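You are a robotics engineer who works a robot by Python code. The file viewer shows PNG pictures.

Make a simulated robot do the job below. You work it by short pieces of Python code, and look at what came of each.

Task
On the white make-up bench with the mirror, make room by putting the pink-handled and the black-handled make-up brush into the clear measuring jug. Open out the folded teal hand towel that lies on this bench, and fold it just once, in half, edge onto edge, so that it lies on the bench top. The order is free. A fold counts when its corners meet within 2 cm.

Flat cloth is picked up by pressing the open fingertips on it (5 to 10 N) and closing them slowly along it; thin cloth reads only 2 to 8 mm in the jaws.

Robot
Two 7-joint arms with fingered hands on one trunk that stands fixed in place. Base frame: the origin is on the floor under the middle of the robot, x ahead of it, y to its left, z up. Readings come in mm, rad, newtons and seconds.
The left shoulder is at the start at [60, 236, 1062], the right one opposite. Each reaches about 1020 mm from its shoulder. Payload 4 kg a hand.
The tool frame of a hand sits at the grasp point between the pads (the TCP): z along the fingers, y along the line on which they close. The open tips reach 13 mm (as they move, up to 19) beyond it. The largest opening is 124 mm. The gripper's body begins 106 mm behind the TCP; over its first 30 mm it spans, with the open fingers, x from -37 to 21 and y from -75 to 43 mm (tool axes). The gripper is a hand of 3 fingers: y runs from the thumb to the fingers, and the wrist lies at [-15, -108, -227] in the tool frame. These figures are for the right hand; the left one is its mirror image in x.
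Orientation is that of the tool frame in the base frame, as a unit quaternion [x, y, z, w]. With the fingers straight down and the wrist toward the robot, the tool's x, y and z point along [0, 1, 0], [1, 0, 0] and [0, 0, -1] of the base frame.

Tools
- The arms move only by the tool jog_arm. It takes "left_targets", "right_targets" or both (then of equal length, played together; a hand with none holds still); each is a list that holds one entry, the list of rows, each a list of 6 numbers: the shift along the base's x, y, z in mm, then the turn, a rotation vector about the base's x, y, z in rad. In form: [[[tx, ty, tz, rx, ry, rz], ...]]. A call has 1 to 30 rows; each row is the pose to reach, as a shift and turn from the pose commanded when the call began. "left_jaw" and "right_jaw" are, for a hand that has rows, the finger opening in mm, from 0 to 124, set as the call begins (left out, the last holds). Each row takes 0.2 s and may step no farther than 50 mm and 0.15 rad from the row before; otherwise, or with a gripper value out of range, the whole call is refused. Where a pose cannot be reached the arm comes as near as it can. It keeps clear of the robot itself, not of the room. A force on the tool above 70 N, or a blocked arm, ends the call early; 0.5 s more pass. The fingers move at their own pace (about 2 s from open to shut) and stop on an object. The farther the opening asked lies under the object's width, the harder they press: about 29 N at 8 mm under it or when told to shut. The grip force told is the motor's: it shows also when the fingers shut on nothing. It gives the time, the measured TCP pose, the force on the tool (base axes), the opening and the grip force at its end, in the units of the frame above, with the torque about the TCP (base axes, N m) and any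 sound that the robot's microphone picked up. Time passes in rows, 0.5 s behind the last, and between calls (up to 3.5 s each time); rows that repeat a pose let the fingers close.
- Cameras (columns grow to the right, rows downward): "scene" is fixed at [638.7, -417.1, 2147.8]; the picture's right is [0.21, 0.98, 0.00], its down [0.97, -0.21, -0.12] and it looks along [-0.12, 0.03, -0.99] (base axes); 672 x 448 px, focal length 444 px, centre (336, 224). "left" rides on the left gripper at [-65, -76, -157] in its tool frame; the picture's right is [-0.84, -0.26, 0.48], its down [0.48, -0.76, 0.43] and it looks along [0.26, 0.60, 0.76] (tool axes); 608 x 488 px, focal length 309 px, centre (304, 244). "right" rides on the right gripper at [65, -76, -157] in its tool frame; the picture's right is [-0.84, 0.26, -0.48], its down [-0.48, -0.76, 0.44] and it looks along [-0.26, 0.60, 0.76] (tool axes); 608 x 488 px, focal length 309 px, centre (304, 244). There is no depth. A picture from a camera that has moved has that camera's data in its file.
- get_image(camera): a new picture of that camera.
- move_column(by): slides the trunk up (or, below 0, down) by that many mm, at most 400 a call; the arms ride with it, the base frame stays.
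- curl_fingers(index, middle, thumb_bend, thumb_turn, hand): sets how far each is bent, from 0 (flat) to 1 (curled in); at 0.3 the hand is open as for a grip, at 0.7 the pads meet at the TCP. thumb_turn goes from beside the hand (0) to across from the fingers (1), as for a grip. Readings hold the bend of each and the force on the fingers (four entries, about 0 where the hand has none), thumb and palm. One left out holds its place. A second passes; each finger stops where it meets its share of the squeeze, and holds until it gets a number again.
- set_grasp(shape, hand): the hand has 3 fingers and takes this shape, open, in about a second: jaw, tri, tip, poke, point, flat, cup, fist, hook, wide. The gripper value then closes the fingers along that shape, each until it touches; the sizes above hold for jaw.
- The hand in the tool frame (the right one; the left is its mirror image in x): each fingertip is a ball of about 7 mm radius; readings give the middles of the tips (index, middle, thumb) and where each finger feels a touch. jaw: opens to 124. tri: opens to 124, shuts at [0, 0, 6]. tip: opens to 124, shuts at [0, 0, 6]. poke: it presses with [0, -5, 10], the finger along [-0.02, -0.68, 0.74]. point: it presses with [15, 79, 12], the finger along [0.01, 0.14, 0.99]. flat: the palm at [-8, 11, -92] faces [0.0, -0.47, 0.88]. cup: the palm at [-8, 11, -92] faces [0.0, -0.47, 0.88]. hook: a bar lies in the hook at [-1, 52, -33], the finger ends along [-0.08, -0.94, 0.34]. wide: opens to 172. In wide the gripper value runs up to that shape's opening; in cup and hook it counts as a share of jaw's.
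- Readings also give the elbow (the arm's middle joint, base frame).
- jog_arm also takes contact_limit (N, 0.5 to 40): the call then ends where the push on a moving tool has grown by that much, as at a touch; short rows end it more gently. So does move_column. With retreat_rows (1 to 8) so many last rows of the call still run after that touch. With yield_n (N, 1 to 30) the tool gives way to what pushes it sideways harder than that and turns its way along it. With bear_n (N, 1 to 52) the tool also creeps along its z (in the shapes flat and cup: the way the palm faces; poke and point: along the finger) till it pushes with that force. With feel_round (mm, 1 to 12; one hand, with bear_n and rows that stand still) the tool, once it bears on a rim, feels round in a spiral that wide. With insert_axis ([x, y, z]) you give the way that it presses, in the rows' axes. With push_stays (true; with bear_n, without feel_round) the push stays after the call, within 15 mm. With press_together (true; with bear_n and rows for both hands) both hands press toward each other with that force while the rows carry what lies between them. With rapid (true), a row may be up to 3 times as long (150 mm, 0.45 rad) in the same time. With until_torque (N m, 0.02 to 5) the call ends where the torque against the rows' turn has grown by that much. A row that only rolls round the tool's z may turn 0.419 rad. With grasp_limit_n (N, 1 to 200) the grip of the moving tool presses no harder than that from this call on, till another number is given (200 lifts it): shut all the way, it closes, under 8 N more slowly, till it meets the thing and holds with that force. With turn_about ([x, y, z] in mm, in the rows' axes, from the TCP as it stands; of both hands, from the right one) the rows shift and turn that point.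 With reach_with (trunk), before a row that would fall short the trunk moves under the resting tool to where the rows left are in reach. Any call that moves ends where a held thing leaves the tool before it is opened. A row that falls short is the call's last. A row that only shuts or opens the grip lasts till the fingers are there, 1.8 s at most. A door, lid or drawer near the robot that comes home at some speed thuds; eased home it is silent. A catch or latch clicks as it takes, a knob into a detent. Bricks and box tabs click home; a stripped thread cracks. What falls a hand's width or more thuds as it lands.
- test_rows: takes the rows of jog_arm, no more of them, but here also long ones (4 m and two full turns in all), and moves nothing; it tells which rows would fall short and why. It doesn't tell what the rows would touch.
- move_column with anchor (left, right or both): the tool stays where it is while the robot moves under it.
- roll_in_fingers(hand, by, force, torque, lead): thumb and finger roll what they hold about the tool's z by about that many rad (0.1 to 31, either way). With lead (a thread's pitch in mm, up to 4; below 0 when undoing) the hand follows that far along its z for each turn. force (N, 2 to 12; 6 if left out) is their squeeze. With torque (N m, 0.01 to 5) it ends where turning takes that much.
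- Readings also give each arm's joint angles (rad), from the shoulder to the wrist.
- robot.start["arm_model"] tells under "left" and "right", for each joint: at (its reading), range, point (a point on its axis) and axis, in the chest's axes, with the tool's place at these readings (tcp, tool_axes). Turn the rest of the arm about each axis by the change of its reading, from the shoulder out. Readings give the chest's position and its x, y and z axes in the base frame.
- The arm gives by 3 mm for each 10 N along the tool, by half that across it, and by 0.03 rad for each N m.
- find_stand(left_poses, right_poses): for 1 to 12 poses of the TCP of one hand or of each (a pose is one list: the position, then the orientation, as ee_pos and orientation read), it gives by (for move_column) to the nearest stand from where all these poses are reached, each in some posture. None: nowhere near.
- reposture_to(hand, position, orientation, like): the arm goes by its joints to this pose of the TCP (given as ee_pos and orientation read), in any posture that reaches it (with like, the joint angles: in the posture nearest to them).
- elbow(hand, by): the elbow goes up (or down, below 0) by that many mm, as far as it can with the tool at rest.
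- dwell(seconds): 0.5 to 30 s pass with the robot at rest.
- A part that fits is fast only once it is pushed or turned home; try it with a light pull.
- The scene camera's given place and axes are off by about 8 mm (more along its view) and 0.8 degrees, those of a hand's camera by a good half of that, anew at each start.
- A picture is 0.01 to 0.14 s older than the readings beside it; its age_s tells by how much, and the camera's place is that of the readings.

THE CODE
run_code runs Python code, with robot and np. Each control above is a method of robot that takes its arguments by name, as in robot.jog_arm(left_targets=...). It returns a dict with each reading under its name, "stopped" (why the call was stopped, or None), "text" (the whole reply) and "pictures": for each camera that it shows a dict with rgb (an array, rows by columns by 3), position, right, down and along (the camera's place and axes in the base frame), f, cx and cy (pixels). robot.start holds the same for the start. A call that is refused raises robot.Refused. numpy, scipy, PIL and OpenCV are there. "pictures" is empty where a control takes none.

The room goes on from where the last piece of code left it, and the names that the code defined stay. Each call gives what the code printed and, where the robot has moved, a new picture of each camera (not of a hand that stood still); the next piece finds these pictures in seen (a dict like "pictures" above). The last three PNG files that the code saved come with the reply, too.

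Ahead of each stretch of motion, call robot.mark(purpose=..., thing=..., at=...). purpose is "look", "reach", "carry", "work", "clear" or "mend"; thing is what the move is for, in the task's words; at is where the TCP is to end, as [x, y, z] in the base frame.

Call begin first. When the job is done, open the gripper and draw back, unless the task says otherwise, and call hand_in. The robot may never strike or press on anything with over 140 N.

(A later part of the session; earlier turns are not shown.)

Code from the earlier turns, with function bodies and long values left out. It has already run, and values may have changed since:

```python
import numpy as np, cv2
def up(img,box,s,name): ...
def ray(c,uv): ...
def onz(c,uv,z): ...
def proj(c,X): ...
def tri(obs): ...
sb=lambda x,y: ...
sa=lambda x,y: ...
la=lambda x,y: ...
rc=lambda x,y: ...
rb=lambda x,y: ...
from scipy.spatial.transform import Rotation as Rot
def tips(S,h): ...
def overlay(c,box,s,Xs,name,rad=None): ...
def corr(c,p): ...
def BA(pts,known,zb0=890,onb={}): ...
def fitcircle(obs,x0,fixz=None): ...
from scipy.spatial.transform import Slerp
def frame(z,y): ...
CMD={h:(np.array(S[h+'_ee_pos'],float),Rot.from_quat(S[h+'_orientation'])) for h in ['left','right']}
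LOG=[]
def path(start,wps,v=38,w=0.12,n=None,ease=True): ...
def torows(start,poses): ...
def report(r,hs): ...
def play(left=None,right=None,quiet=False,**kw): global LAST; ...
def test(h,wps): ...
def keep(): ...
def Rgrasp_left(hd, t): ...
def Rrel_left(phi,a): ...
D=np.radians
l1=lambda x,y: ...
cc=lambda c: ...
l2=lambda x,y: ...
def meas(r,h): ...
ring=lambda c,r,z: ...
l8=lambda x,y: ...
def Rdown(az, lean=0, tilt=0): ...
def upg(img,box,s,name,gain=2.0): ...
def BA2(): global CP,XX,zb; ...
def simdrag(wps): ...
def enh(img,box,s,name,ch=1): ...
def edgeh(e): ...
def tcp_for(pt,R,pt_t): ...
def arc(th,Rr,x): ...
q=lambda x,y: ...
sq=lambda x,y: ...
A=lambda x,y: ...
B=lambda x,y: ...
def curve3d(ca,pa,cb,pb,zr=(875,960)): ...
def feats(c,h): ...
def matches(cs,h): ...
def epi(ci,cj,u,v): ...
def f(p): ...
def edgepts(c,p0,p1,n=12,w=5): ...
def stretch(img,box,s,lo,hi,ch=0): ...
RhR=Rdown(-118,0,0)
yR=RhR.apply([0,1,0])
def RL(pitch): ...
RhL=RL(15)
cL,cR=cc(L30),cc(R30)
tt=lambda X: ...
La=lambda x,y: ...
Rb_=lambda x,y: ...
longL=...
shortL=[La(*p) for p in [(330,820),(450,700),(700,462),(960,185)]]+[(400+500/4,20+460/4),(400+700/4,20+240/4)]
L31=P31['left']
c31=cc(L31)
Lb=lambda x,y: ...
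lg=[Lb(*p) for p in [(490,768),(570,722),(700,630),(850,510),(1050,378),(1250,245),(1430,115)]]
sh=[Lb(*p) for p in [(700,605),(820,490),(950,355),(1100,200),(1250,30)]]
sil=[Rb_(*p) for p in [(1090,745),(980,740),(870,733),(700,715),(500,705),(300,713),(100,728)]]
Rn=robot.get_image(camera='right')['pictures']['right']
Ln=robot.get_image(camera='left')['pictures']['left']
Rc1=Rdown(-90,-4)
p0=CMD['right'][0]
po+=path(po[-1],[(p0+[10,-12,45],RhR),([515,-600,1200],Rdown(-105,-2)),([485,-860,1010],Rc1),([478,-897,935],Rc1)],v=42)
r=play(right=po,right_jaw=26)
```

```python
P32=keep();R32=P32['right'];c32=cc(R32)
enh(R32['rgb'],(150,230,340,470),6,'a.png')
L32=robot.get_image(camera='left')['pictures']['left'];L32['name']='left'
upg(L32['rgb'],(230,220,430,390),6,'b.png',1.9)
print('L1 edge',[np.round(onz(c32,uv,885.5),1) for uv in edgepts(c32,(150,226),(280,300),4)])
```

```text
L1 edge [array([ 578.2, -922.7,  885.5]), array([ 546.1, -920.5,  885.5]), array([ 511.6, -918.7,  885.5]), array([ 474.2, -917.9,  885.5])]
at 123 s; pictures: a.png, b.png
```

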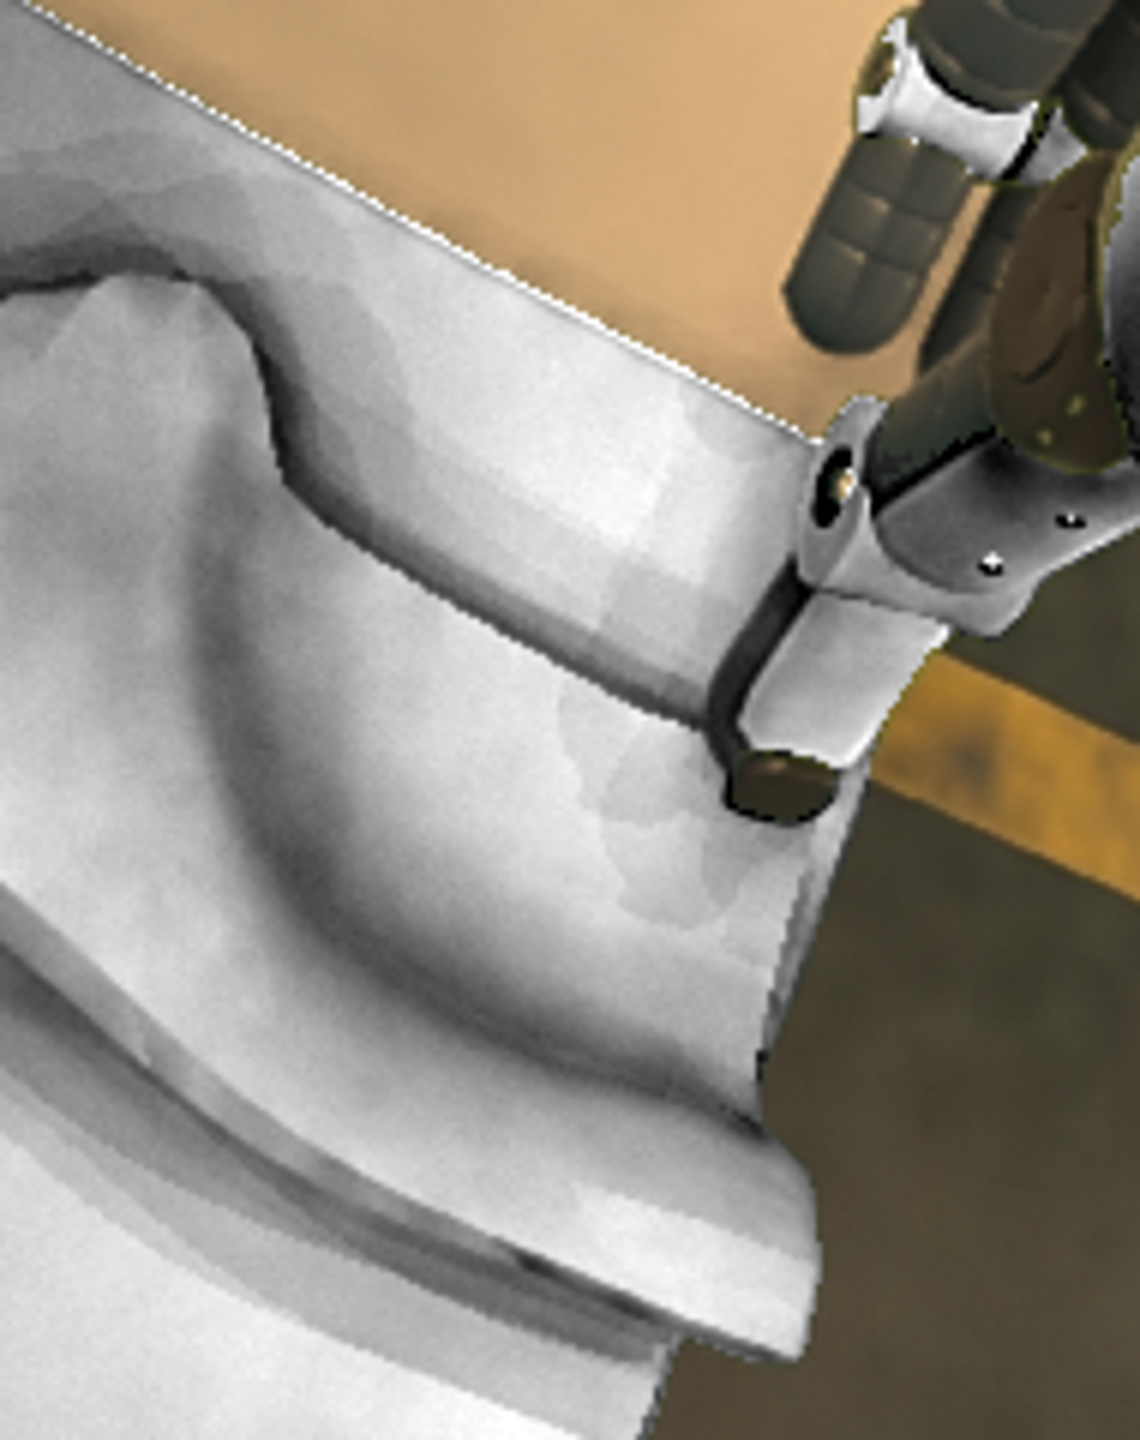

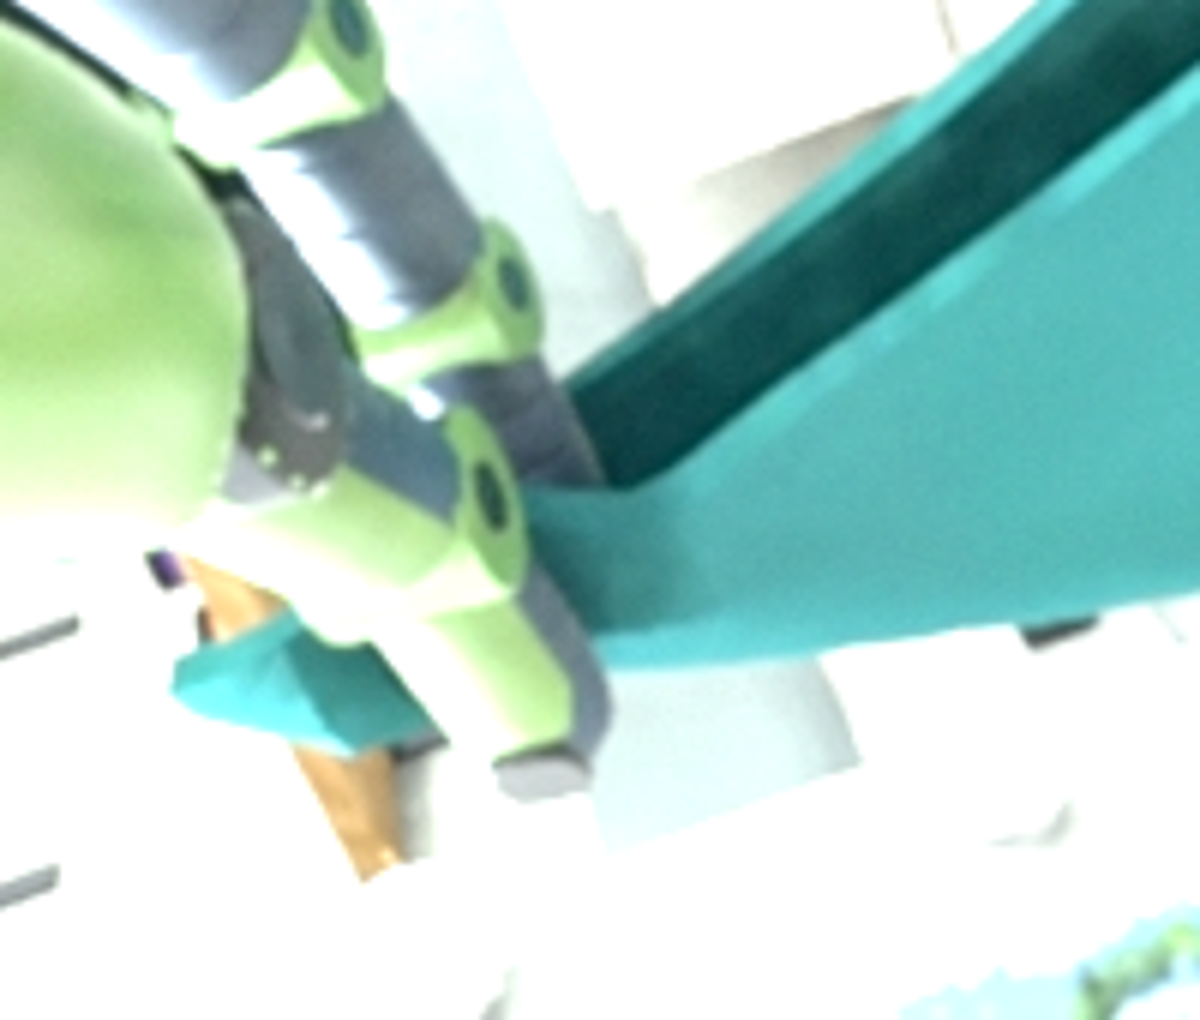

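```python
q=lambda x,y:(150+x/6,230+y/6)
print('L2 edge',[np.round(onz(c32,q(*p),890.5),1) for p in [(330,525),(500,625),(620,695),(700,725)]])
print('L1 front',[np.round(onz(c32,q(*p),885.5),1) for p in [(868,775),(790,990),(660,1390)]])
test('right',[([478,-893,897],Rc1),([478,-985,905],Rdown(-85,8)),([690,-985,1130],Rdown(-60,50)),([480,-985,1400],Rdown(-85,25))])
```

```text
L2 edge [array([ 519. , -882.5,  890.5]), array([ 497.9, -880.2,  890.5]), array([ 482.4, -878.6,  890.5]), array([ 472.4, -879.2,  890.5])]
L1 front [array([ 448.8, -882.9,  885.5]), array([ 450.4, -858.2,  885.5]), array([ 451.3, -820.1,  885.5])]
right hand would fall short: row 4 (row 4: the arm is stretched; short by 154.0 mm and 0.279 rad; the last pose is in reach with the trunk moved by 150.0 mm; with reach_with the robot looks for a place from which the rows are in reach)
right fingertips at the last pose, as now bent (base frame): [[490.0, -1005.0, 1405.0], [474.0, -1008.0, 1405.0], [479.0, -970.0, 1385.0]]
at 123 s; pictures: scene
```

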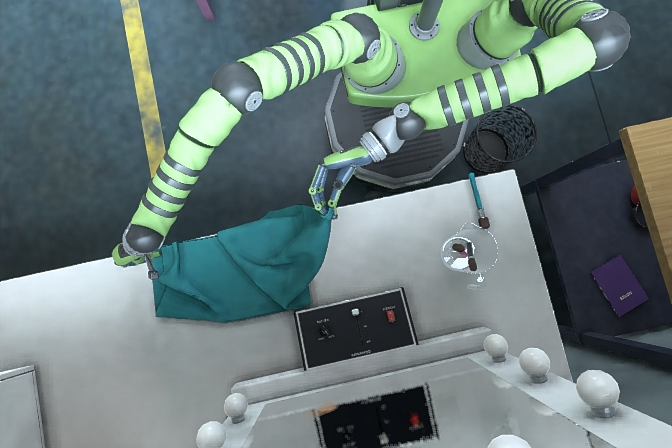

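```python
Rc1=Rdown(-90,-4)
th_t=np.array([0,-23.8,8.5])
a=tcp_for([478,-893,893.8],Rc1,th_t);b=a+[0,22,0];print(a,a+Rc1.apply([0,23,4.8]))
po=path(CMD['right'],[(a+[0,0,8],Rc1)],v=14)+[(a+[0,0,2],Rc1),(a,Rc1),(a+[0,2,0],Rc1),(a+[0,7,0],Rc1),(a+[0,12,0],Rc1),(a+[0,17,0],Rc1),(a+[0,21,0],Rc1),(b,Rc1)]
r=play(right=po,right_jaw=32)
print(np.round(tips(r,'right'),1))
Rn=robot.get_image(camera='right')['pictures']['right'];Rn['name']='right';R33=Rn
enh(Rn['rgb'],(190,220,380,440),6,'a.png')
```

```text
[ 478.         -917.33495442  900.61909035] [ 478.         -939.94409651  894.22638401]
stopped: None t 125.5
right pos [478.2, -896.6, 901.2] F [-0.2, 0.2, -1.2] w 32.0 gf 0.0 ff [0.1, 0.0, 0.1, 0.0, 0.0, 0.1]
   tips [[7.9, 23.9, 4.6], [-8.6, 23.6, 4.8], [-0.7, -23.6, 8.3]] q [0.901, 0.656, 0.002, 1.086, -0.803, 0.77, 1.086] elb [231.3, -539.4, 1262.4]
[[ 486.  -920.1  894.9]
 [ 469.5 -919.8  894.8]
 [ 477.5 -872.5  894.6]]
at 125 s; pictures: scene, right, a.png
```

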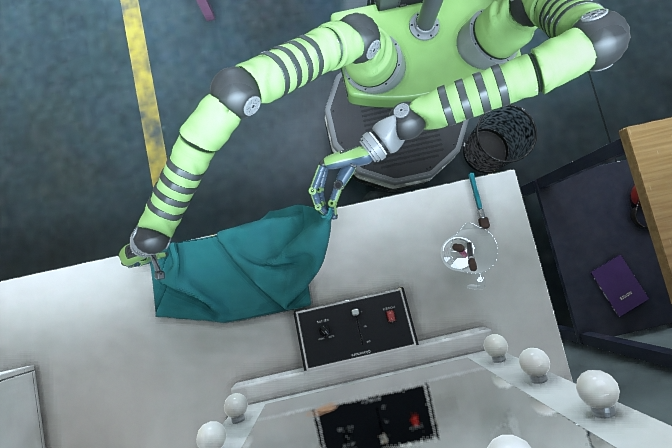

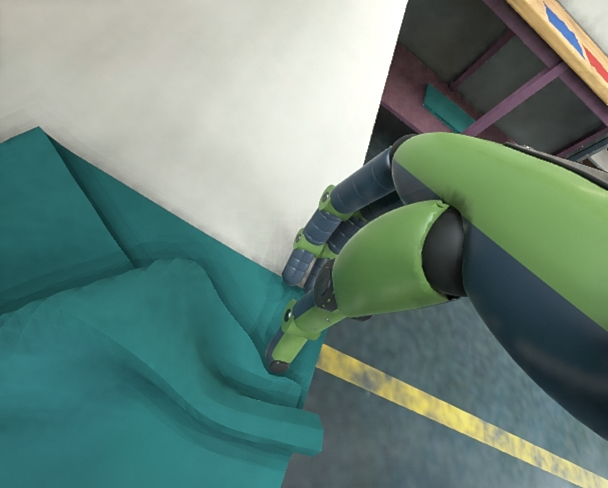

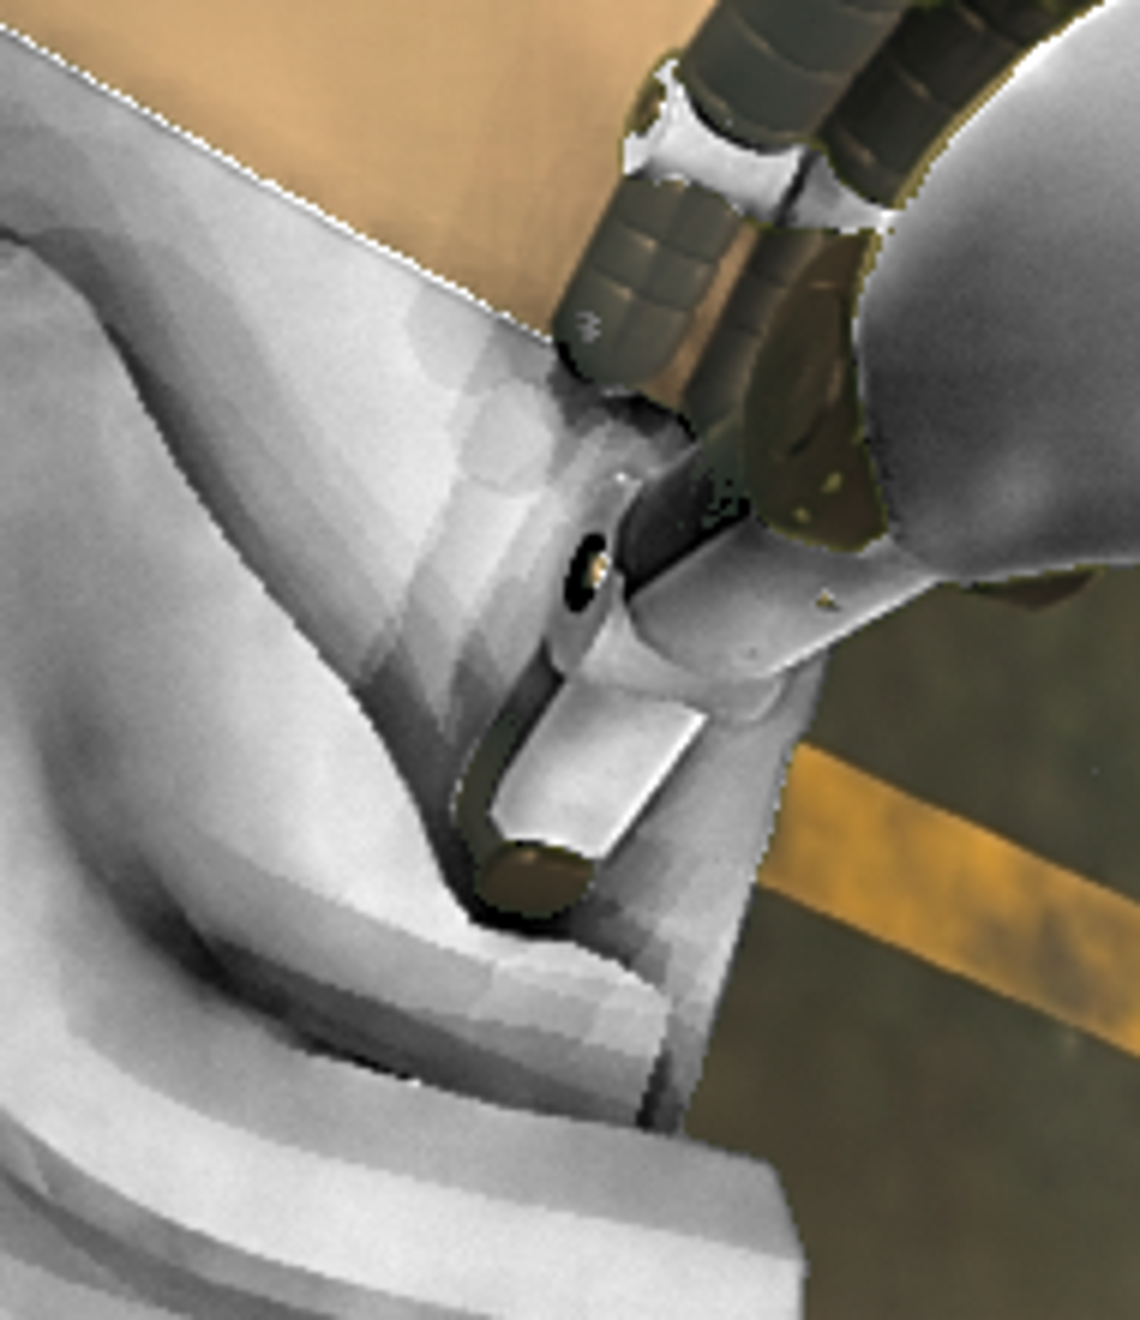

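```python
Rc2=Rdown(-90,-6)
p0=CMD['right'][0]
robot.mark(purpose="work",thing="teal hand towel",at=[478,-895,896])
r=play(right=[(p0+[0,1,-2],Rc2),(p0+[0,1.5,-4],Rc2),(p0+[0,2,-5.5],Rc2),(p0+[0,2,-7],Rc2),(p0+[0,2,-8.5],Rc2),(p0+[0,2,-10],Rc2)],contact_limit=5)
print(np.round(tips(r,'right'),1))
CMD['right']=(CMD['right'][0],Rc2)
r=play(right=[CMD['right']]*10,right_jaw=0,bear_n=5,grasp_limit_n=7)
print(np.round(tips(r,'right'),1))
Rn=robot.get_image(camera='right')['pictures']['right'];Rn['name']='right';R34=Rn
enh(Rn['rgb'],(190,220,380,440),6,'a.png')
```

```text
stopped: stopped in row 6 (right hand): the force on the tool changed by as much as was asked; the commanded pose now lies on the row's line, as far along as the tool got t 127.3
right pos [479.4, -895.4, 897.3] F [-0.5, 0.4, 3.1] w 31.3 gf 0.0 ff [0.0, 0.0, 0.1, 0.0, 0.1, 0.0]
   tips [[8.6, 21.5, 4.9], [-8.6, 23.6, 4.8], [-0.3, -23.7, 8.3]] q [0.92, 0.668, 0.023, 1.061, -0.766, 0.787, 1.049] elb [228.2, -540.6, 1254.6]
[[ 487.9 -916.4  890.3]
 [ 470.7 -918.3  890.1]
 [ 479.3 -871.   891.4]]
stopped: None t 129.4
right pos [478.8, -894.6, 896.3] F [-0.2, -0.7, 4.0] w 1.5 gf 7.1 ff [0.0, 0.0, 0.0, 0.0, 0.0, 0.0]
   tips [[8.5, 2.3, 4.8], [-8.9, 3.8, 5.1], [0.5, -13.5, 7.9]] q [0.92, 0.668, 0.023, 1.065, -0.764, 0.784, 1.051] elb [229.3, -542.1, 1254.4]
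[[ 487.3 -896.4  891.4]
 [ 469.9 -897.9  890.8]
 [ 479.4 -880.4  889.8]]
at 129 s; pictures: scene, right, a.png
```

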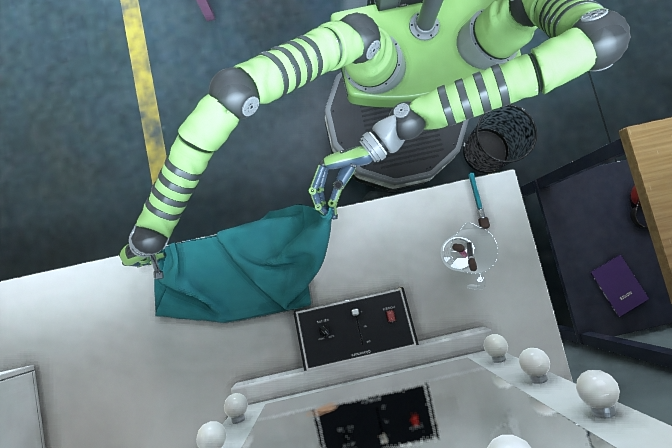

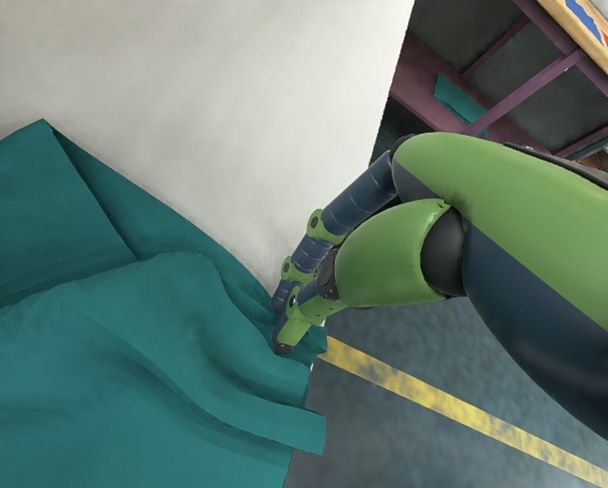

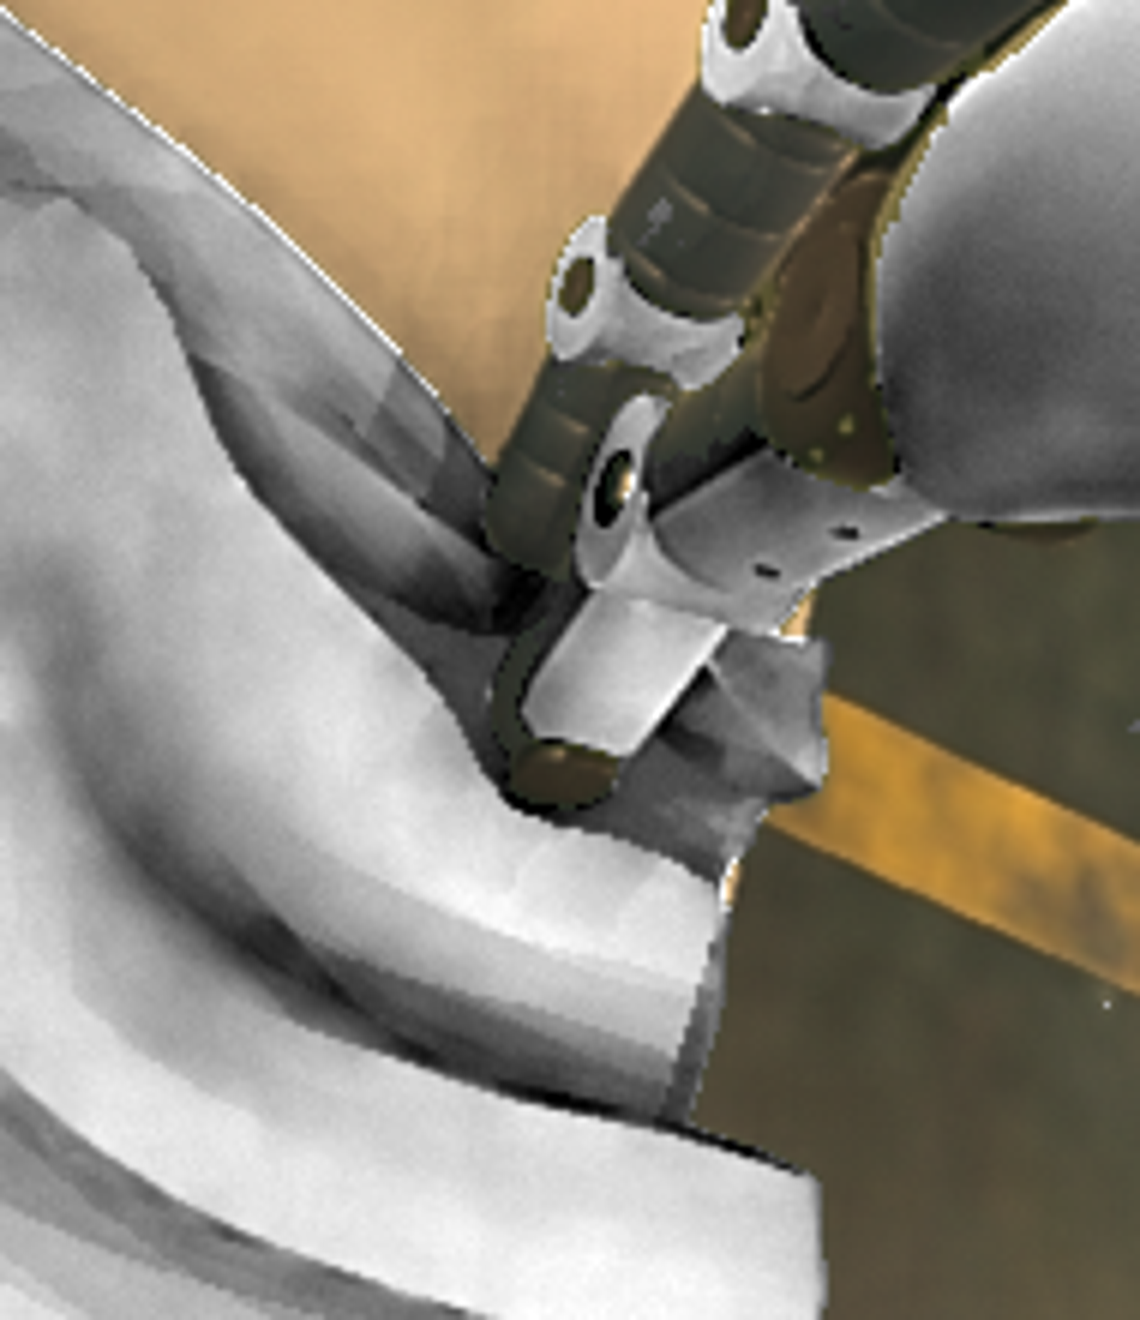

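```python
r=play(right=[CMD['right']],right_jaw=0,grasp_limit_n=16,quiet=True);print(r['right_width'],r['right_grasp_force'],r['right_fingertips'])
robot.mark(purpose="work",thing="teal hand towel",at=[520,-975,1400])
r=robot.move_column(by=100);LAST=r;LOG.append(r);report(r,['left','right'])
for h in ('left','right'): CMD[h]=meas(r,h)
```

```text
0.1 15.9 [[9.3, 1.0, 5.0], [-8.9, 3.8, 5.1], [0.5, -13.0, 7.3]]
stopped: None t 132.0
left pos [498.6, -404.6, 1269.6] F [0.0, 0.4, -0.5] w 0.3 gf 13.8 ff [0.1, 0.0, 0.0, 0.0, 0.1, 0.0]
   tips [[-8.0, 4.6, 5.4], [9.2, 2.9, 5.8], [1.7, -11.8, 6.7]] q [-0.531, 0.833, 0.688, 1.714, -2.632, 0.4, 0.635] elb [318.4, 148.1, 1454.0]
right pos [478.6, -894.2, 991.6] F [1.6, 0.2, -0.5] w 0.1 gf 16.4 ff [0.1, 0.0, 0.0, 0.1, 0.1, 0.0]
   tips [[10.0, 1.3, 4.2], [-8.9, 3.8, 5.1], [0.5, -13.0, 7.3]] q [0.92, 0.67, 0.023, 1.072, -0.771, 0.78, 1.058] elb [228.8, -540.3, 1351.5]
at 132 s; pictures: scene, right, left
```

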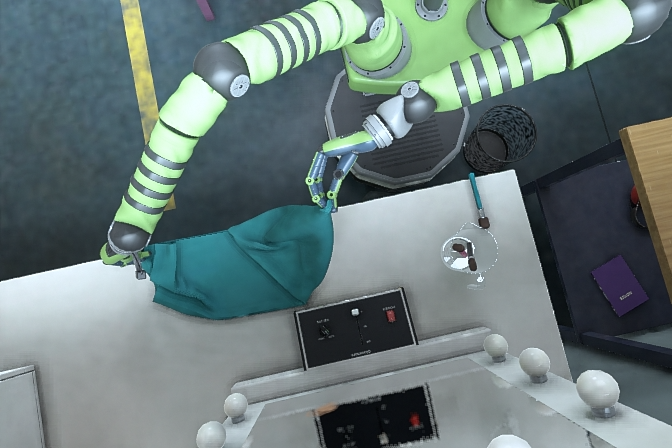

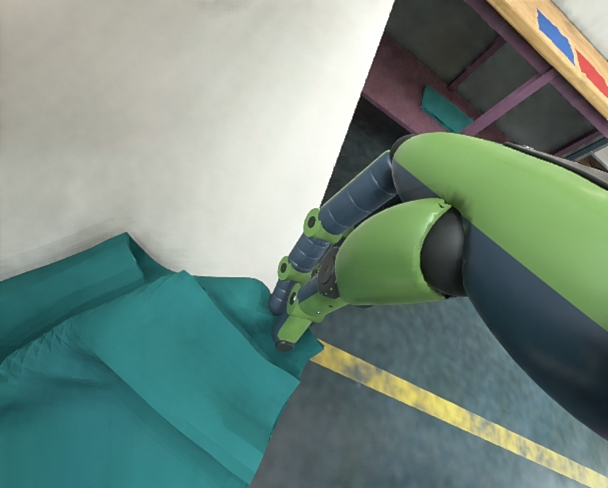

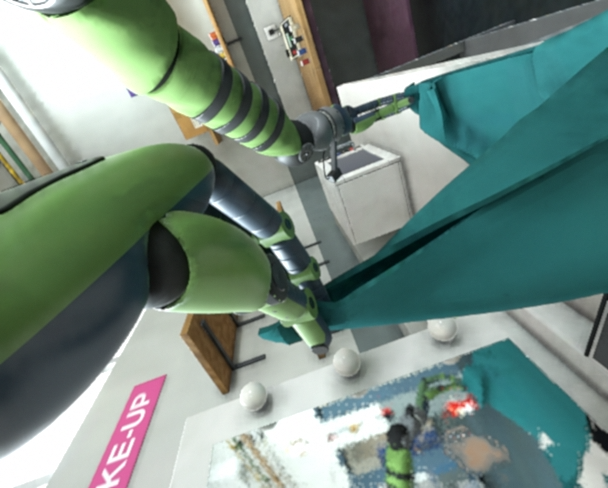

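```python
def RLh(beta,inpl=15):
    s=np.array([np.sin(D(beta)),0,-np.cos(D(beta))]);return frame(s*np.cos(D(inpl))+np.array([0,-1,0])*np.sin(D(inpl)),[np.cos(D(beta)),0,np.sin(D(beta))])
RLa=RLh(25);sl=Slerp([0,1],Rot.concatenate([CMD['left'][1],RLa]))
print(np.degrees((RLa*CMD['left'][1].inv()).magnitude()));print(sl(0.55).as_matrix().round(2))
wl=[([535,-330,1400],sl(0.3)),([545,-280,1450],sl(0.6))]
wr=[([455,-900,1050],Rdown(-85,5))]
n=len(path(CMD['left'],wl,v=22));print(n)
pl=path(CMD['left'],wl,n=n);pr=path(CMD['right'],wr,n=n)
print(max(np.linalg.norm(a[0]-b[0]) for a,b in zip(pl,pr)))
t=robot.test_rows(left_targets=[torows(CMD['left'],pl+[(np.array([520,-195,1410.]),RLa)])],right_targets=[torows(CMD['right'],pr+[(np.array([500,-975,1410.]),Rdown(-72,38))])])['text'];print(t)
if t.startswith('every'): r=play(left=pl,right=pr)
```

```text
122.00243127615285
[[ 0.55  0.38  0.74]
 [ 0.7  -0.69 -0.17]
 [ 0.45  0.61 -0.65]]
15
743.3034373659251
every row is in reach
left fingertips at the last pose, as now bent (base frame): [[526.0, -204.0, 1411.0], [526.0, -187.0, 1405.0], [512.0, -195.0, 1400.0]]
right fingertips at the last pose, as now bent (base frame): [[511.0, -975.0, 1409.0], [493.0, -982.0, 1410.0], [498.0, -969.0, 1399.0]]
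stopped: None t 137.3
left pos [544.9, -279.8, 1452.6] F [-0.4, -0.4, -0.6] w 0.3 gf 14.4 ff [0.1, 0.0, 0.0, 0.0, 0.0, 0.0]
   tips [[-8.5, 3.3, 5.5], [9.2, 2.9, 5.8], [1.6, -11.7, 6.7]] q [-0.586, 0.574, 0.714, 1.484, -1.805, 0.84, 1.03] elb [246.8, 200.6, 1514.1]
right pos [455.5, -899.1, 1051.8] F [0.0, 0.0, -0.8] w 0.1 gf 15.9 ff [0.0, 0.0, 0.0, 0.0, 0.0, 0.1]
   tips [[10.0, 1.3, 4.2], [-8.9, 3.8, 5.1], [0.4, -12.5, 7.3]] q [0.838, 0.494, -0.101, 1.302, -0.967, 0.592, 1.183] elb [207.1, -508.3, 1415.9]
at 137 s; pictures: scene, right, left
```

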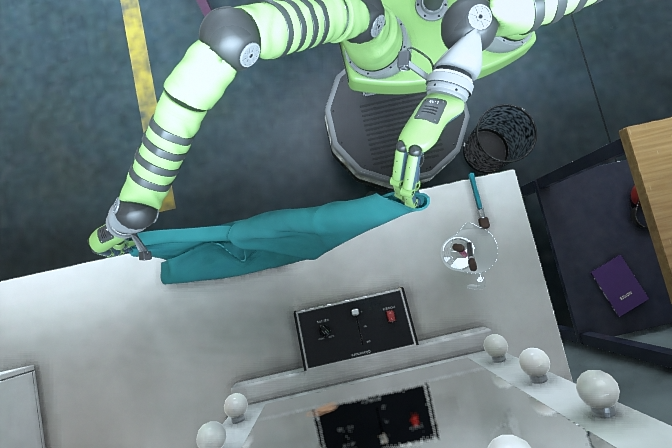

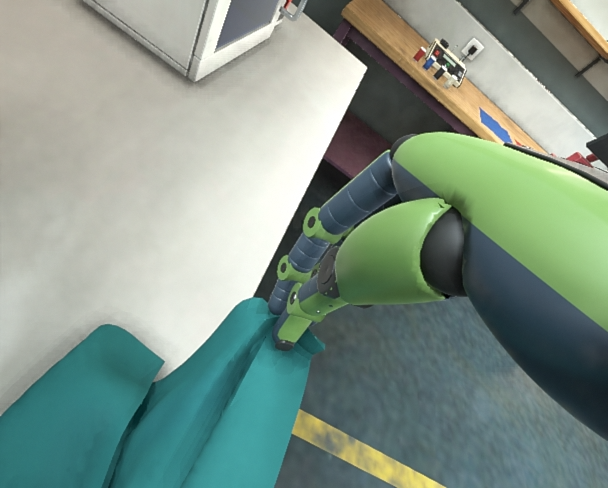

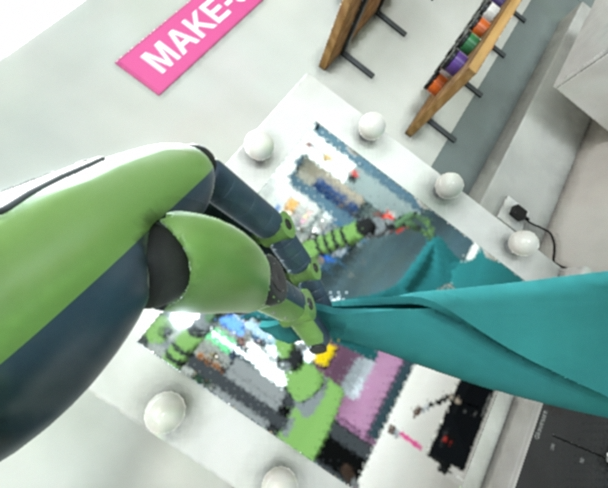

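```python
P35=keep()
enh(P35['scene']['rgb'],(115,170,445,300),5,'a.png')
enh(P35['left']['rgb'],(300,200,608,430),5,'b.png')
enh(P35['right']['rgb'],(0,280,340,488),4,'c.png')
```

```text
at 137 s; pictures: a.png, b.png, c.png
```

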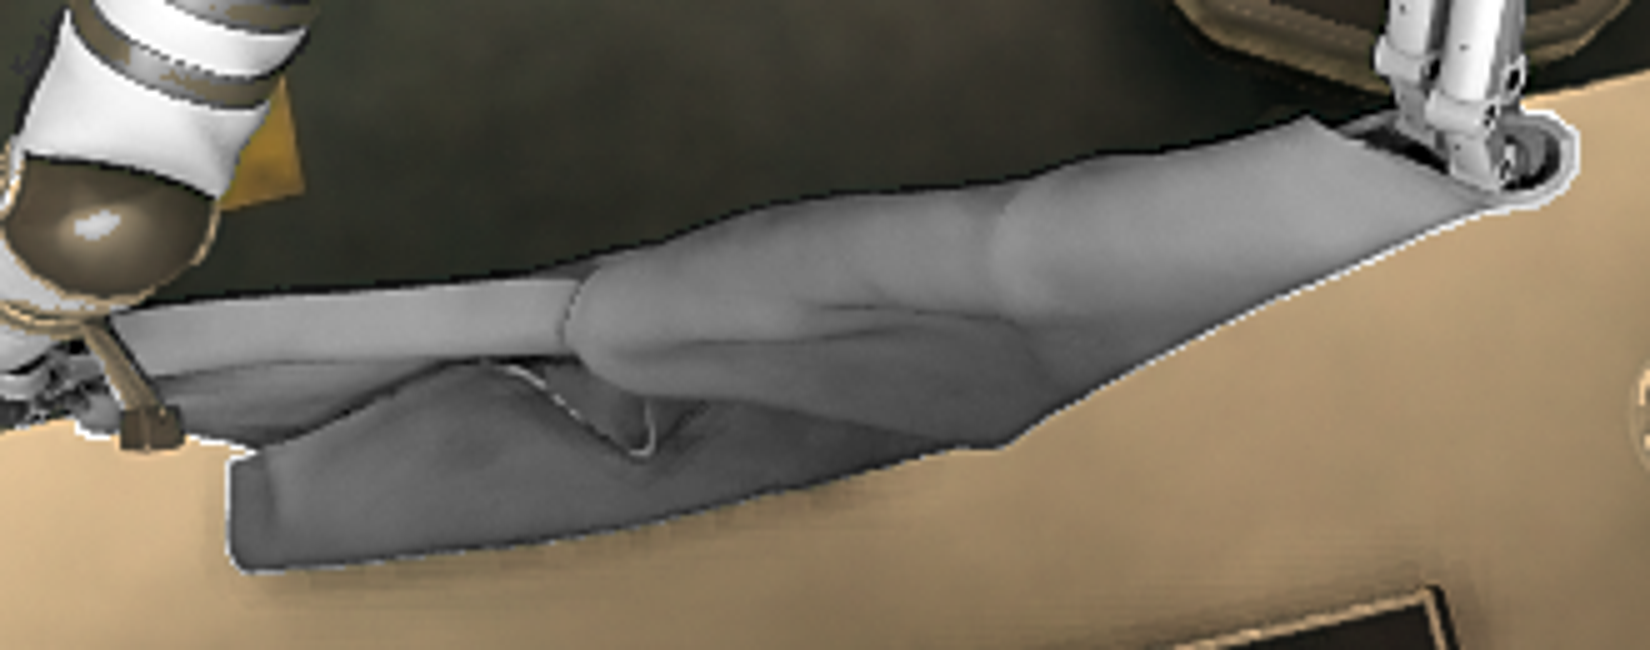

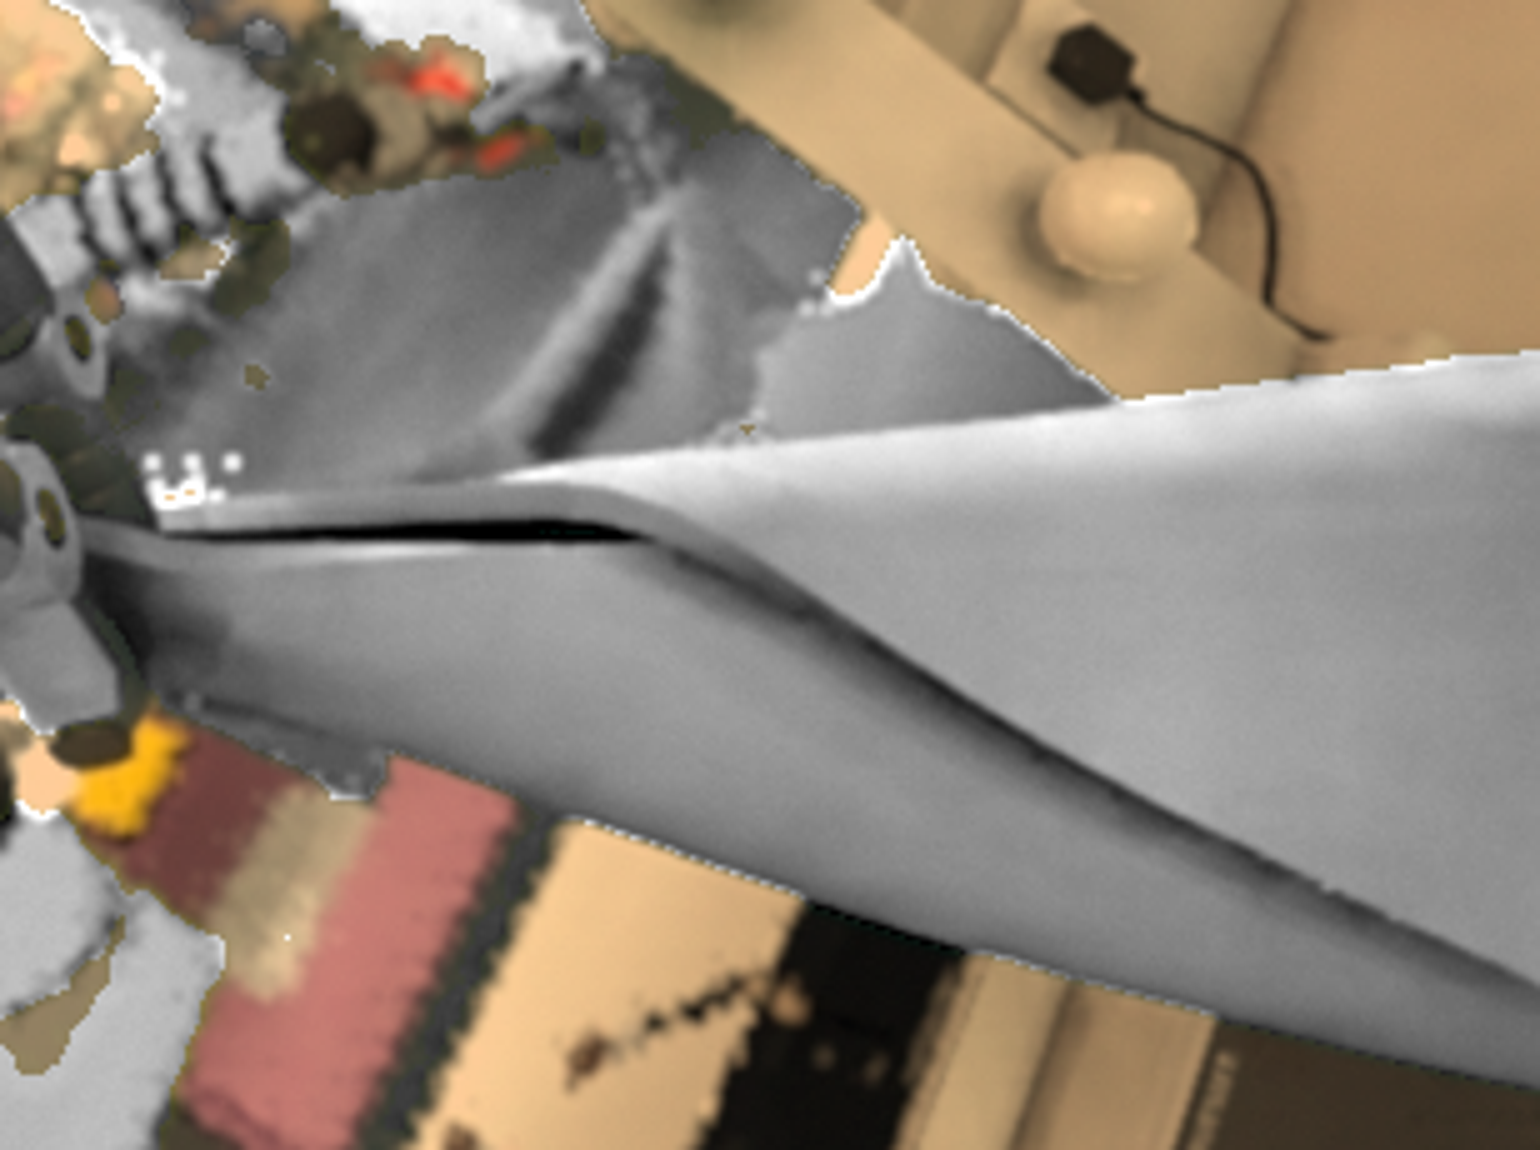

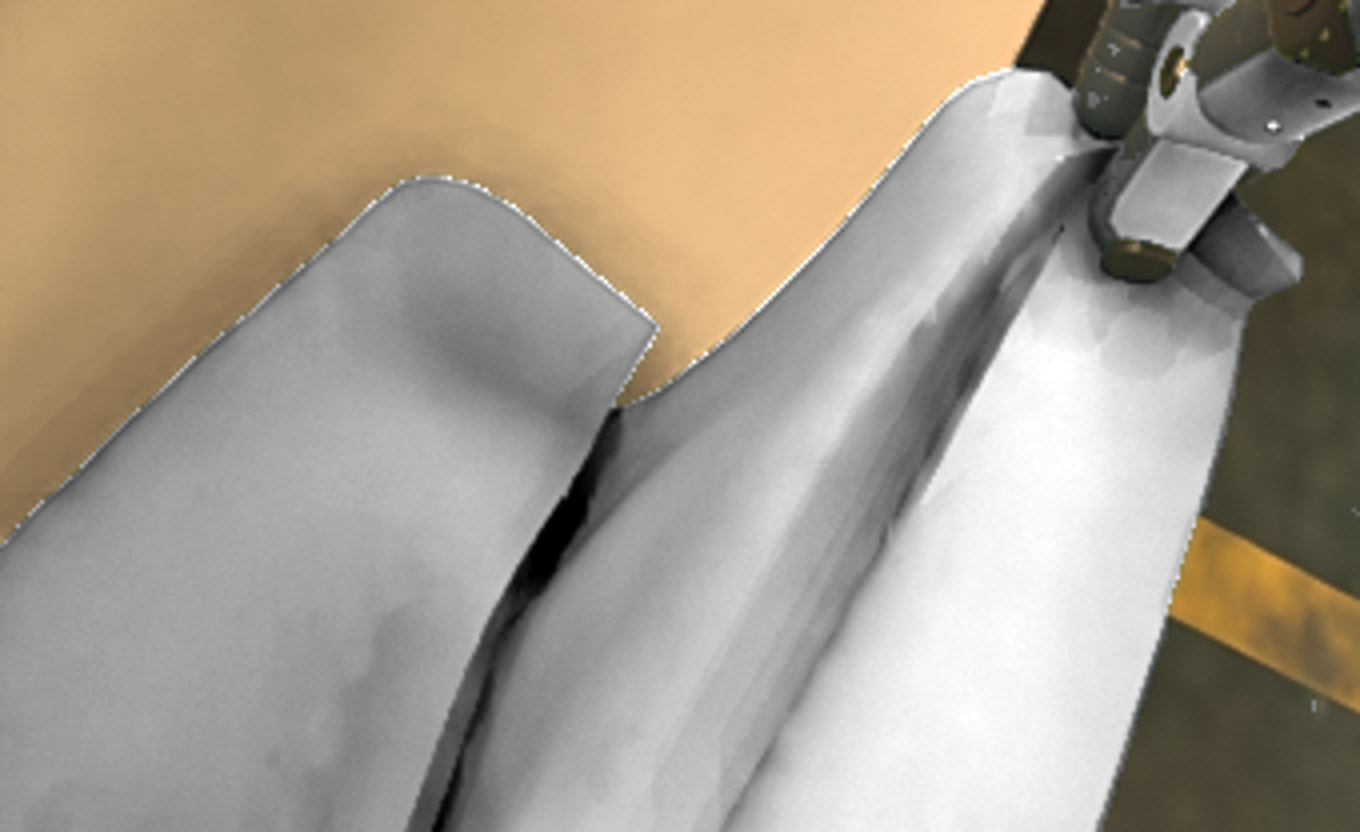

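```python
print({h:(np.round(CMD[h][0],1), np.round(CMD[h][1].as_matrix(),2)) for h in CMD})
from PIL import Image
for n in ['scene','left','right']:
    r=robot.get_image(camera=n)
    p=r['pictures'][n]
    Image.fromarray(p['rgb']).resize((p['rgb'].shape[1]*2,p['rgb'].shape[0]*2),Image.LANCZOS).save(f'{n}.png')
print(r['text'][:1500])
```

```text
{'left': (array([ 545., -280., 1450.]), array([[ 0.53,  0.46,  0.71],
       [ 0.76, -0.63, -0.16],
       [ 0.37,  0.63, -0.68]])), 'right': (array([ 455., -900., 1050.]), array([[ 1.  ,  0.09,  0.01],
       [ 0.09, -0.99, -0.09],
       [-0.  ,  0.09, -1.  ]]))}
taken
at 140 s; pictures: scene.png, left.png, right.png
```

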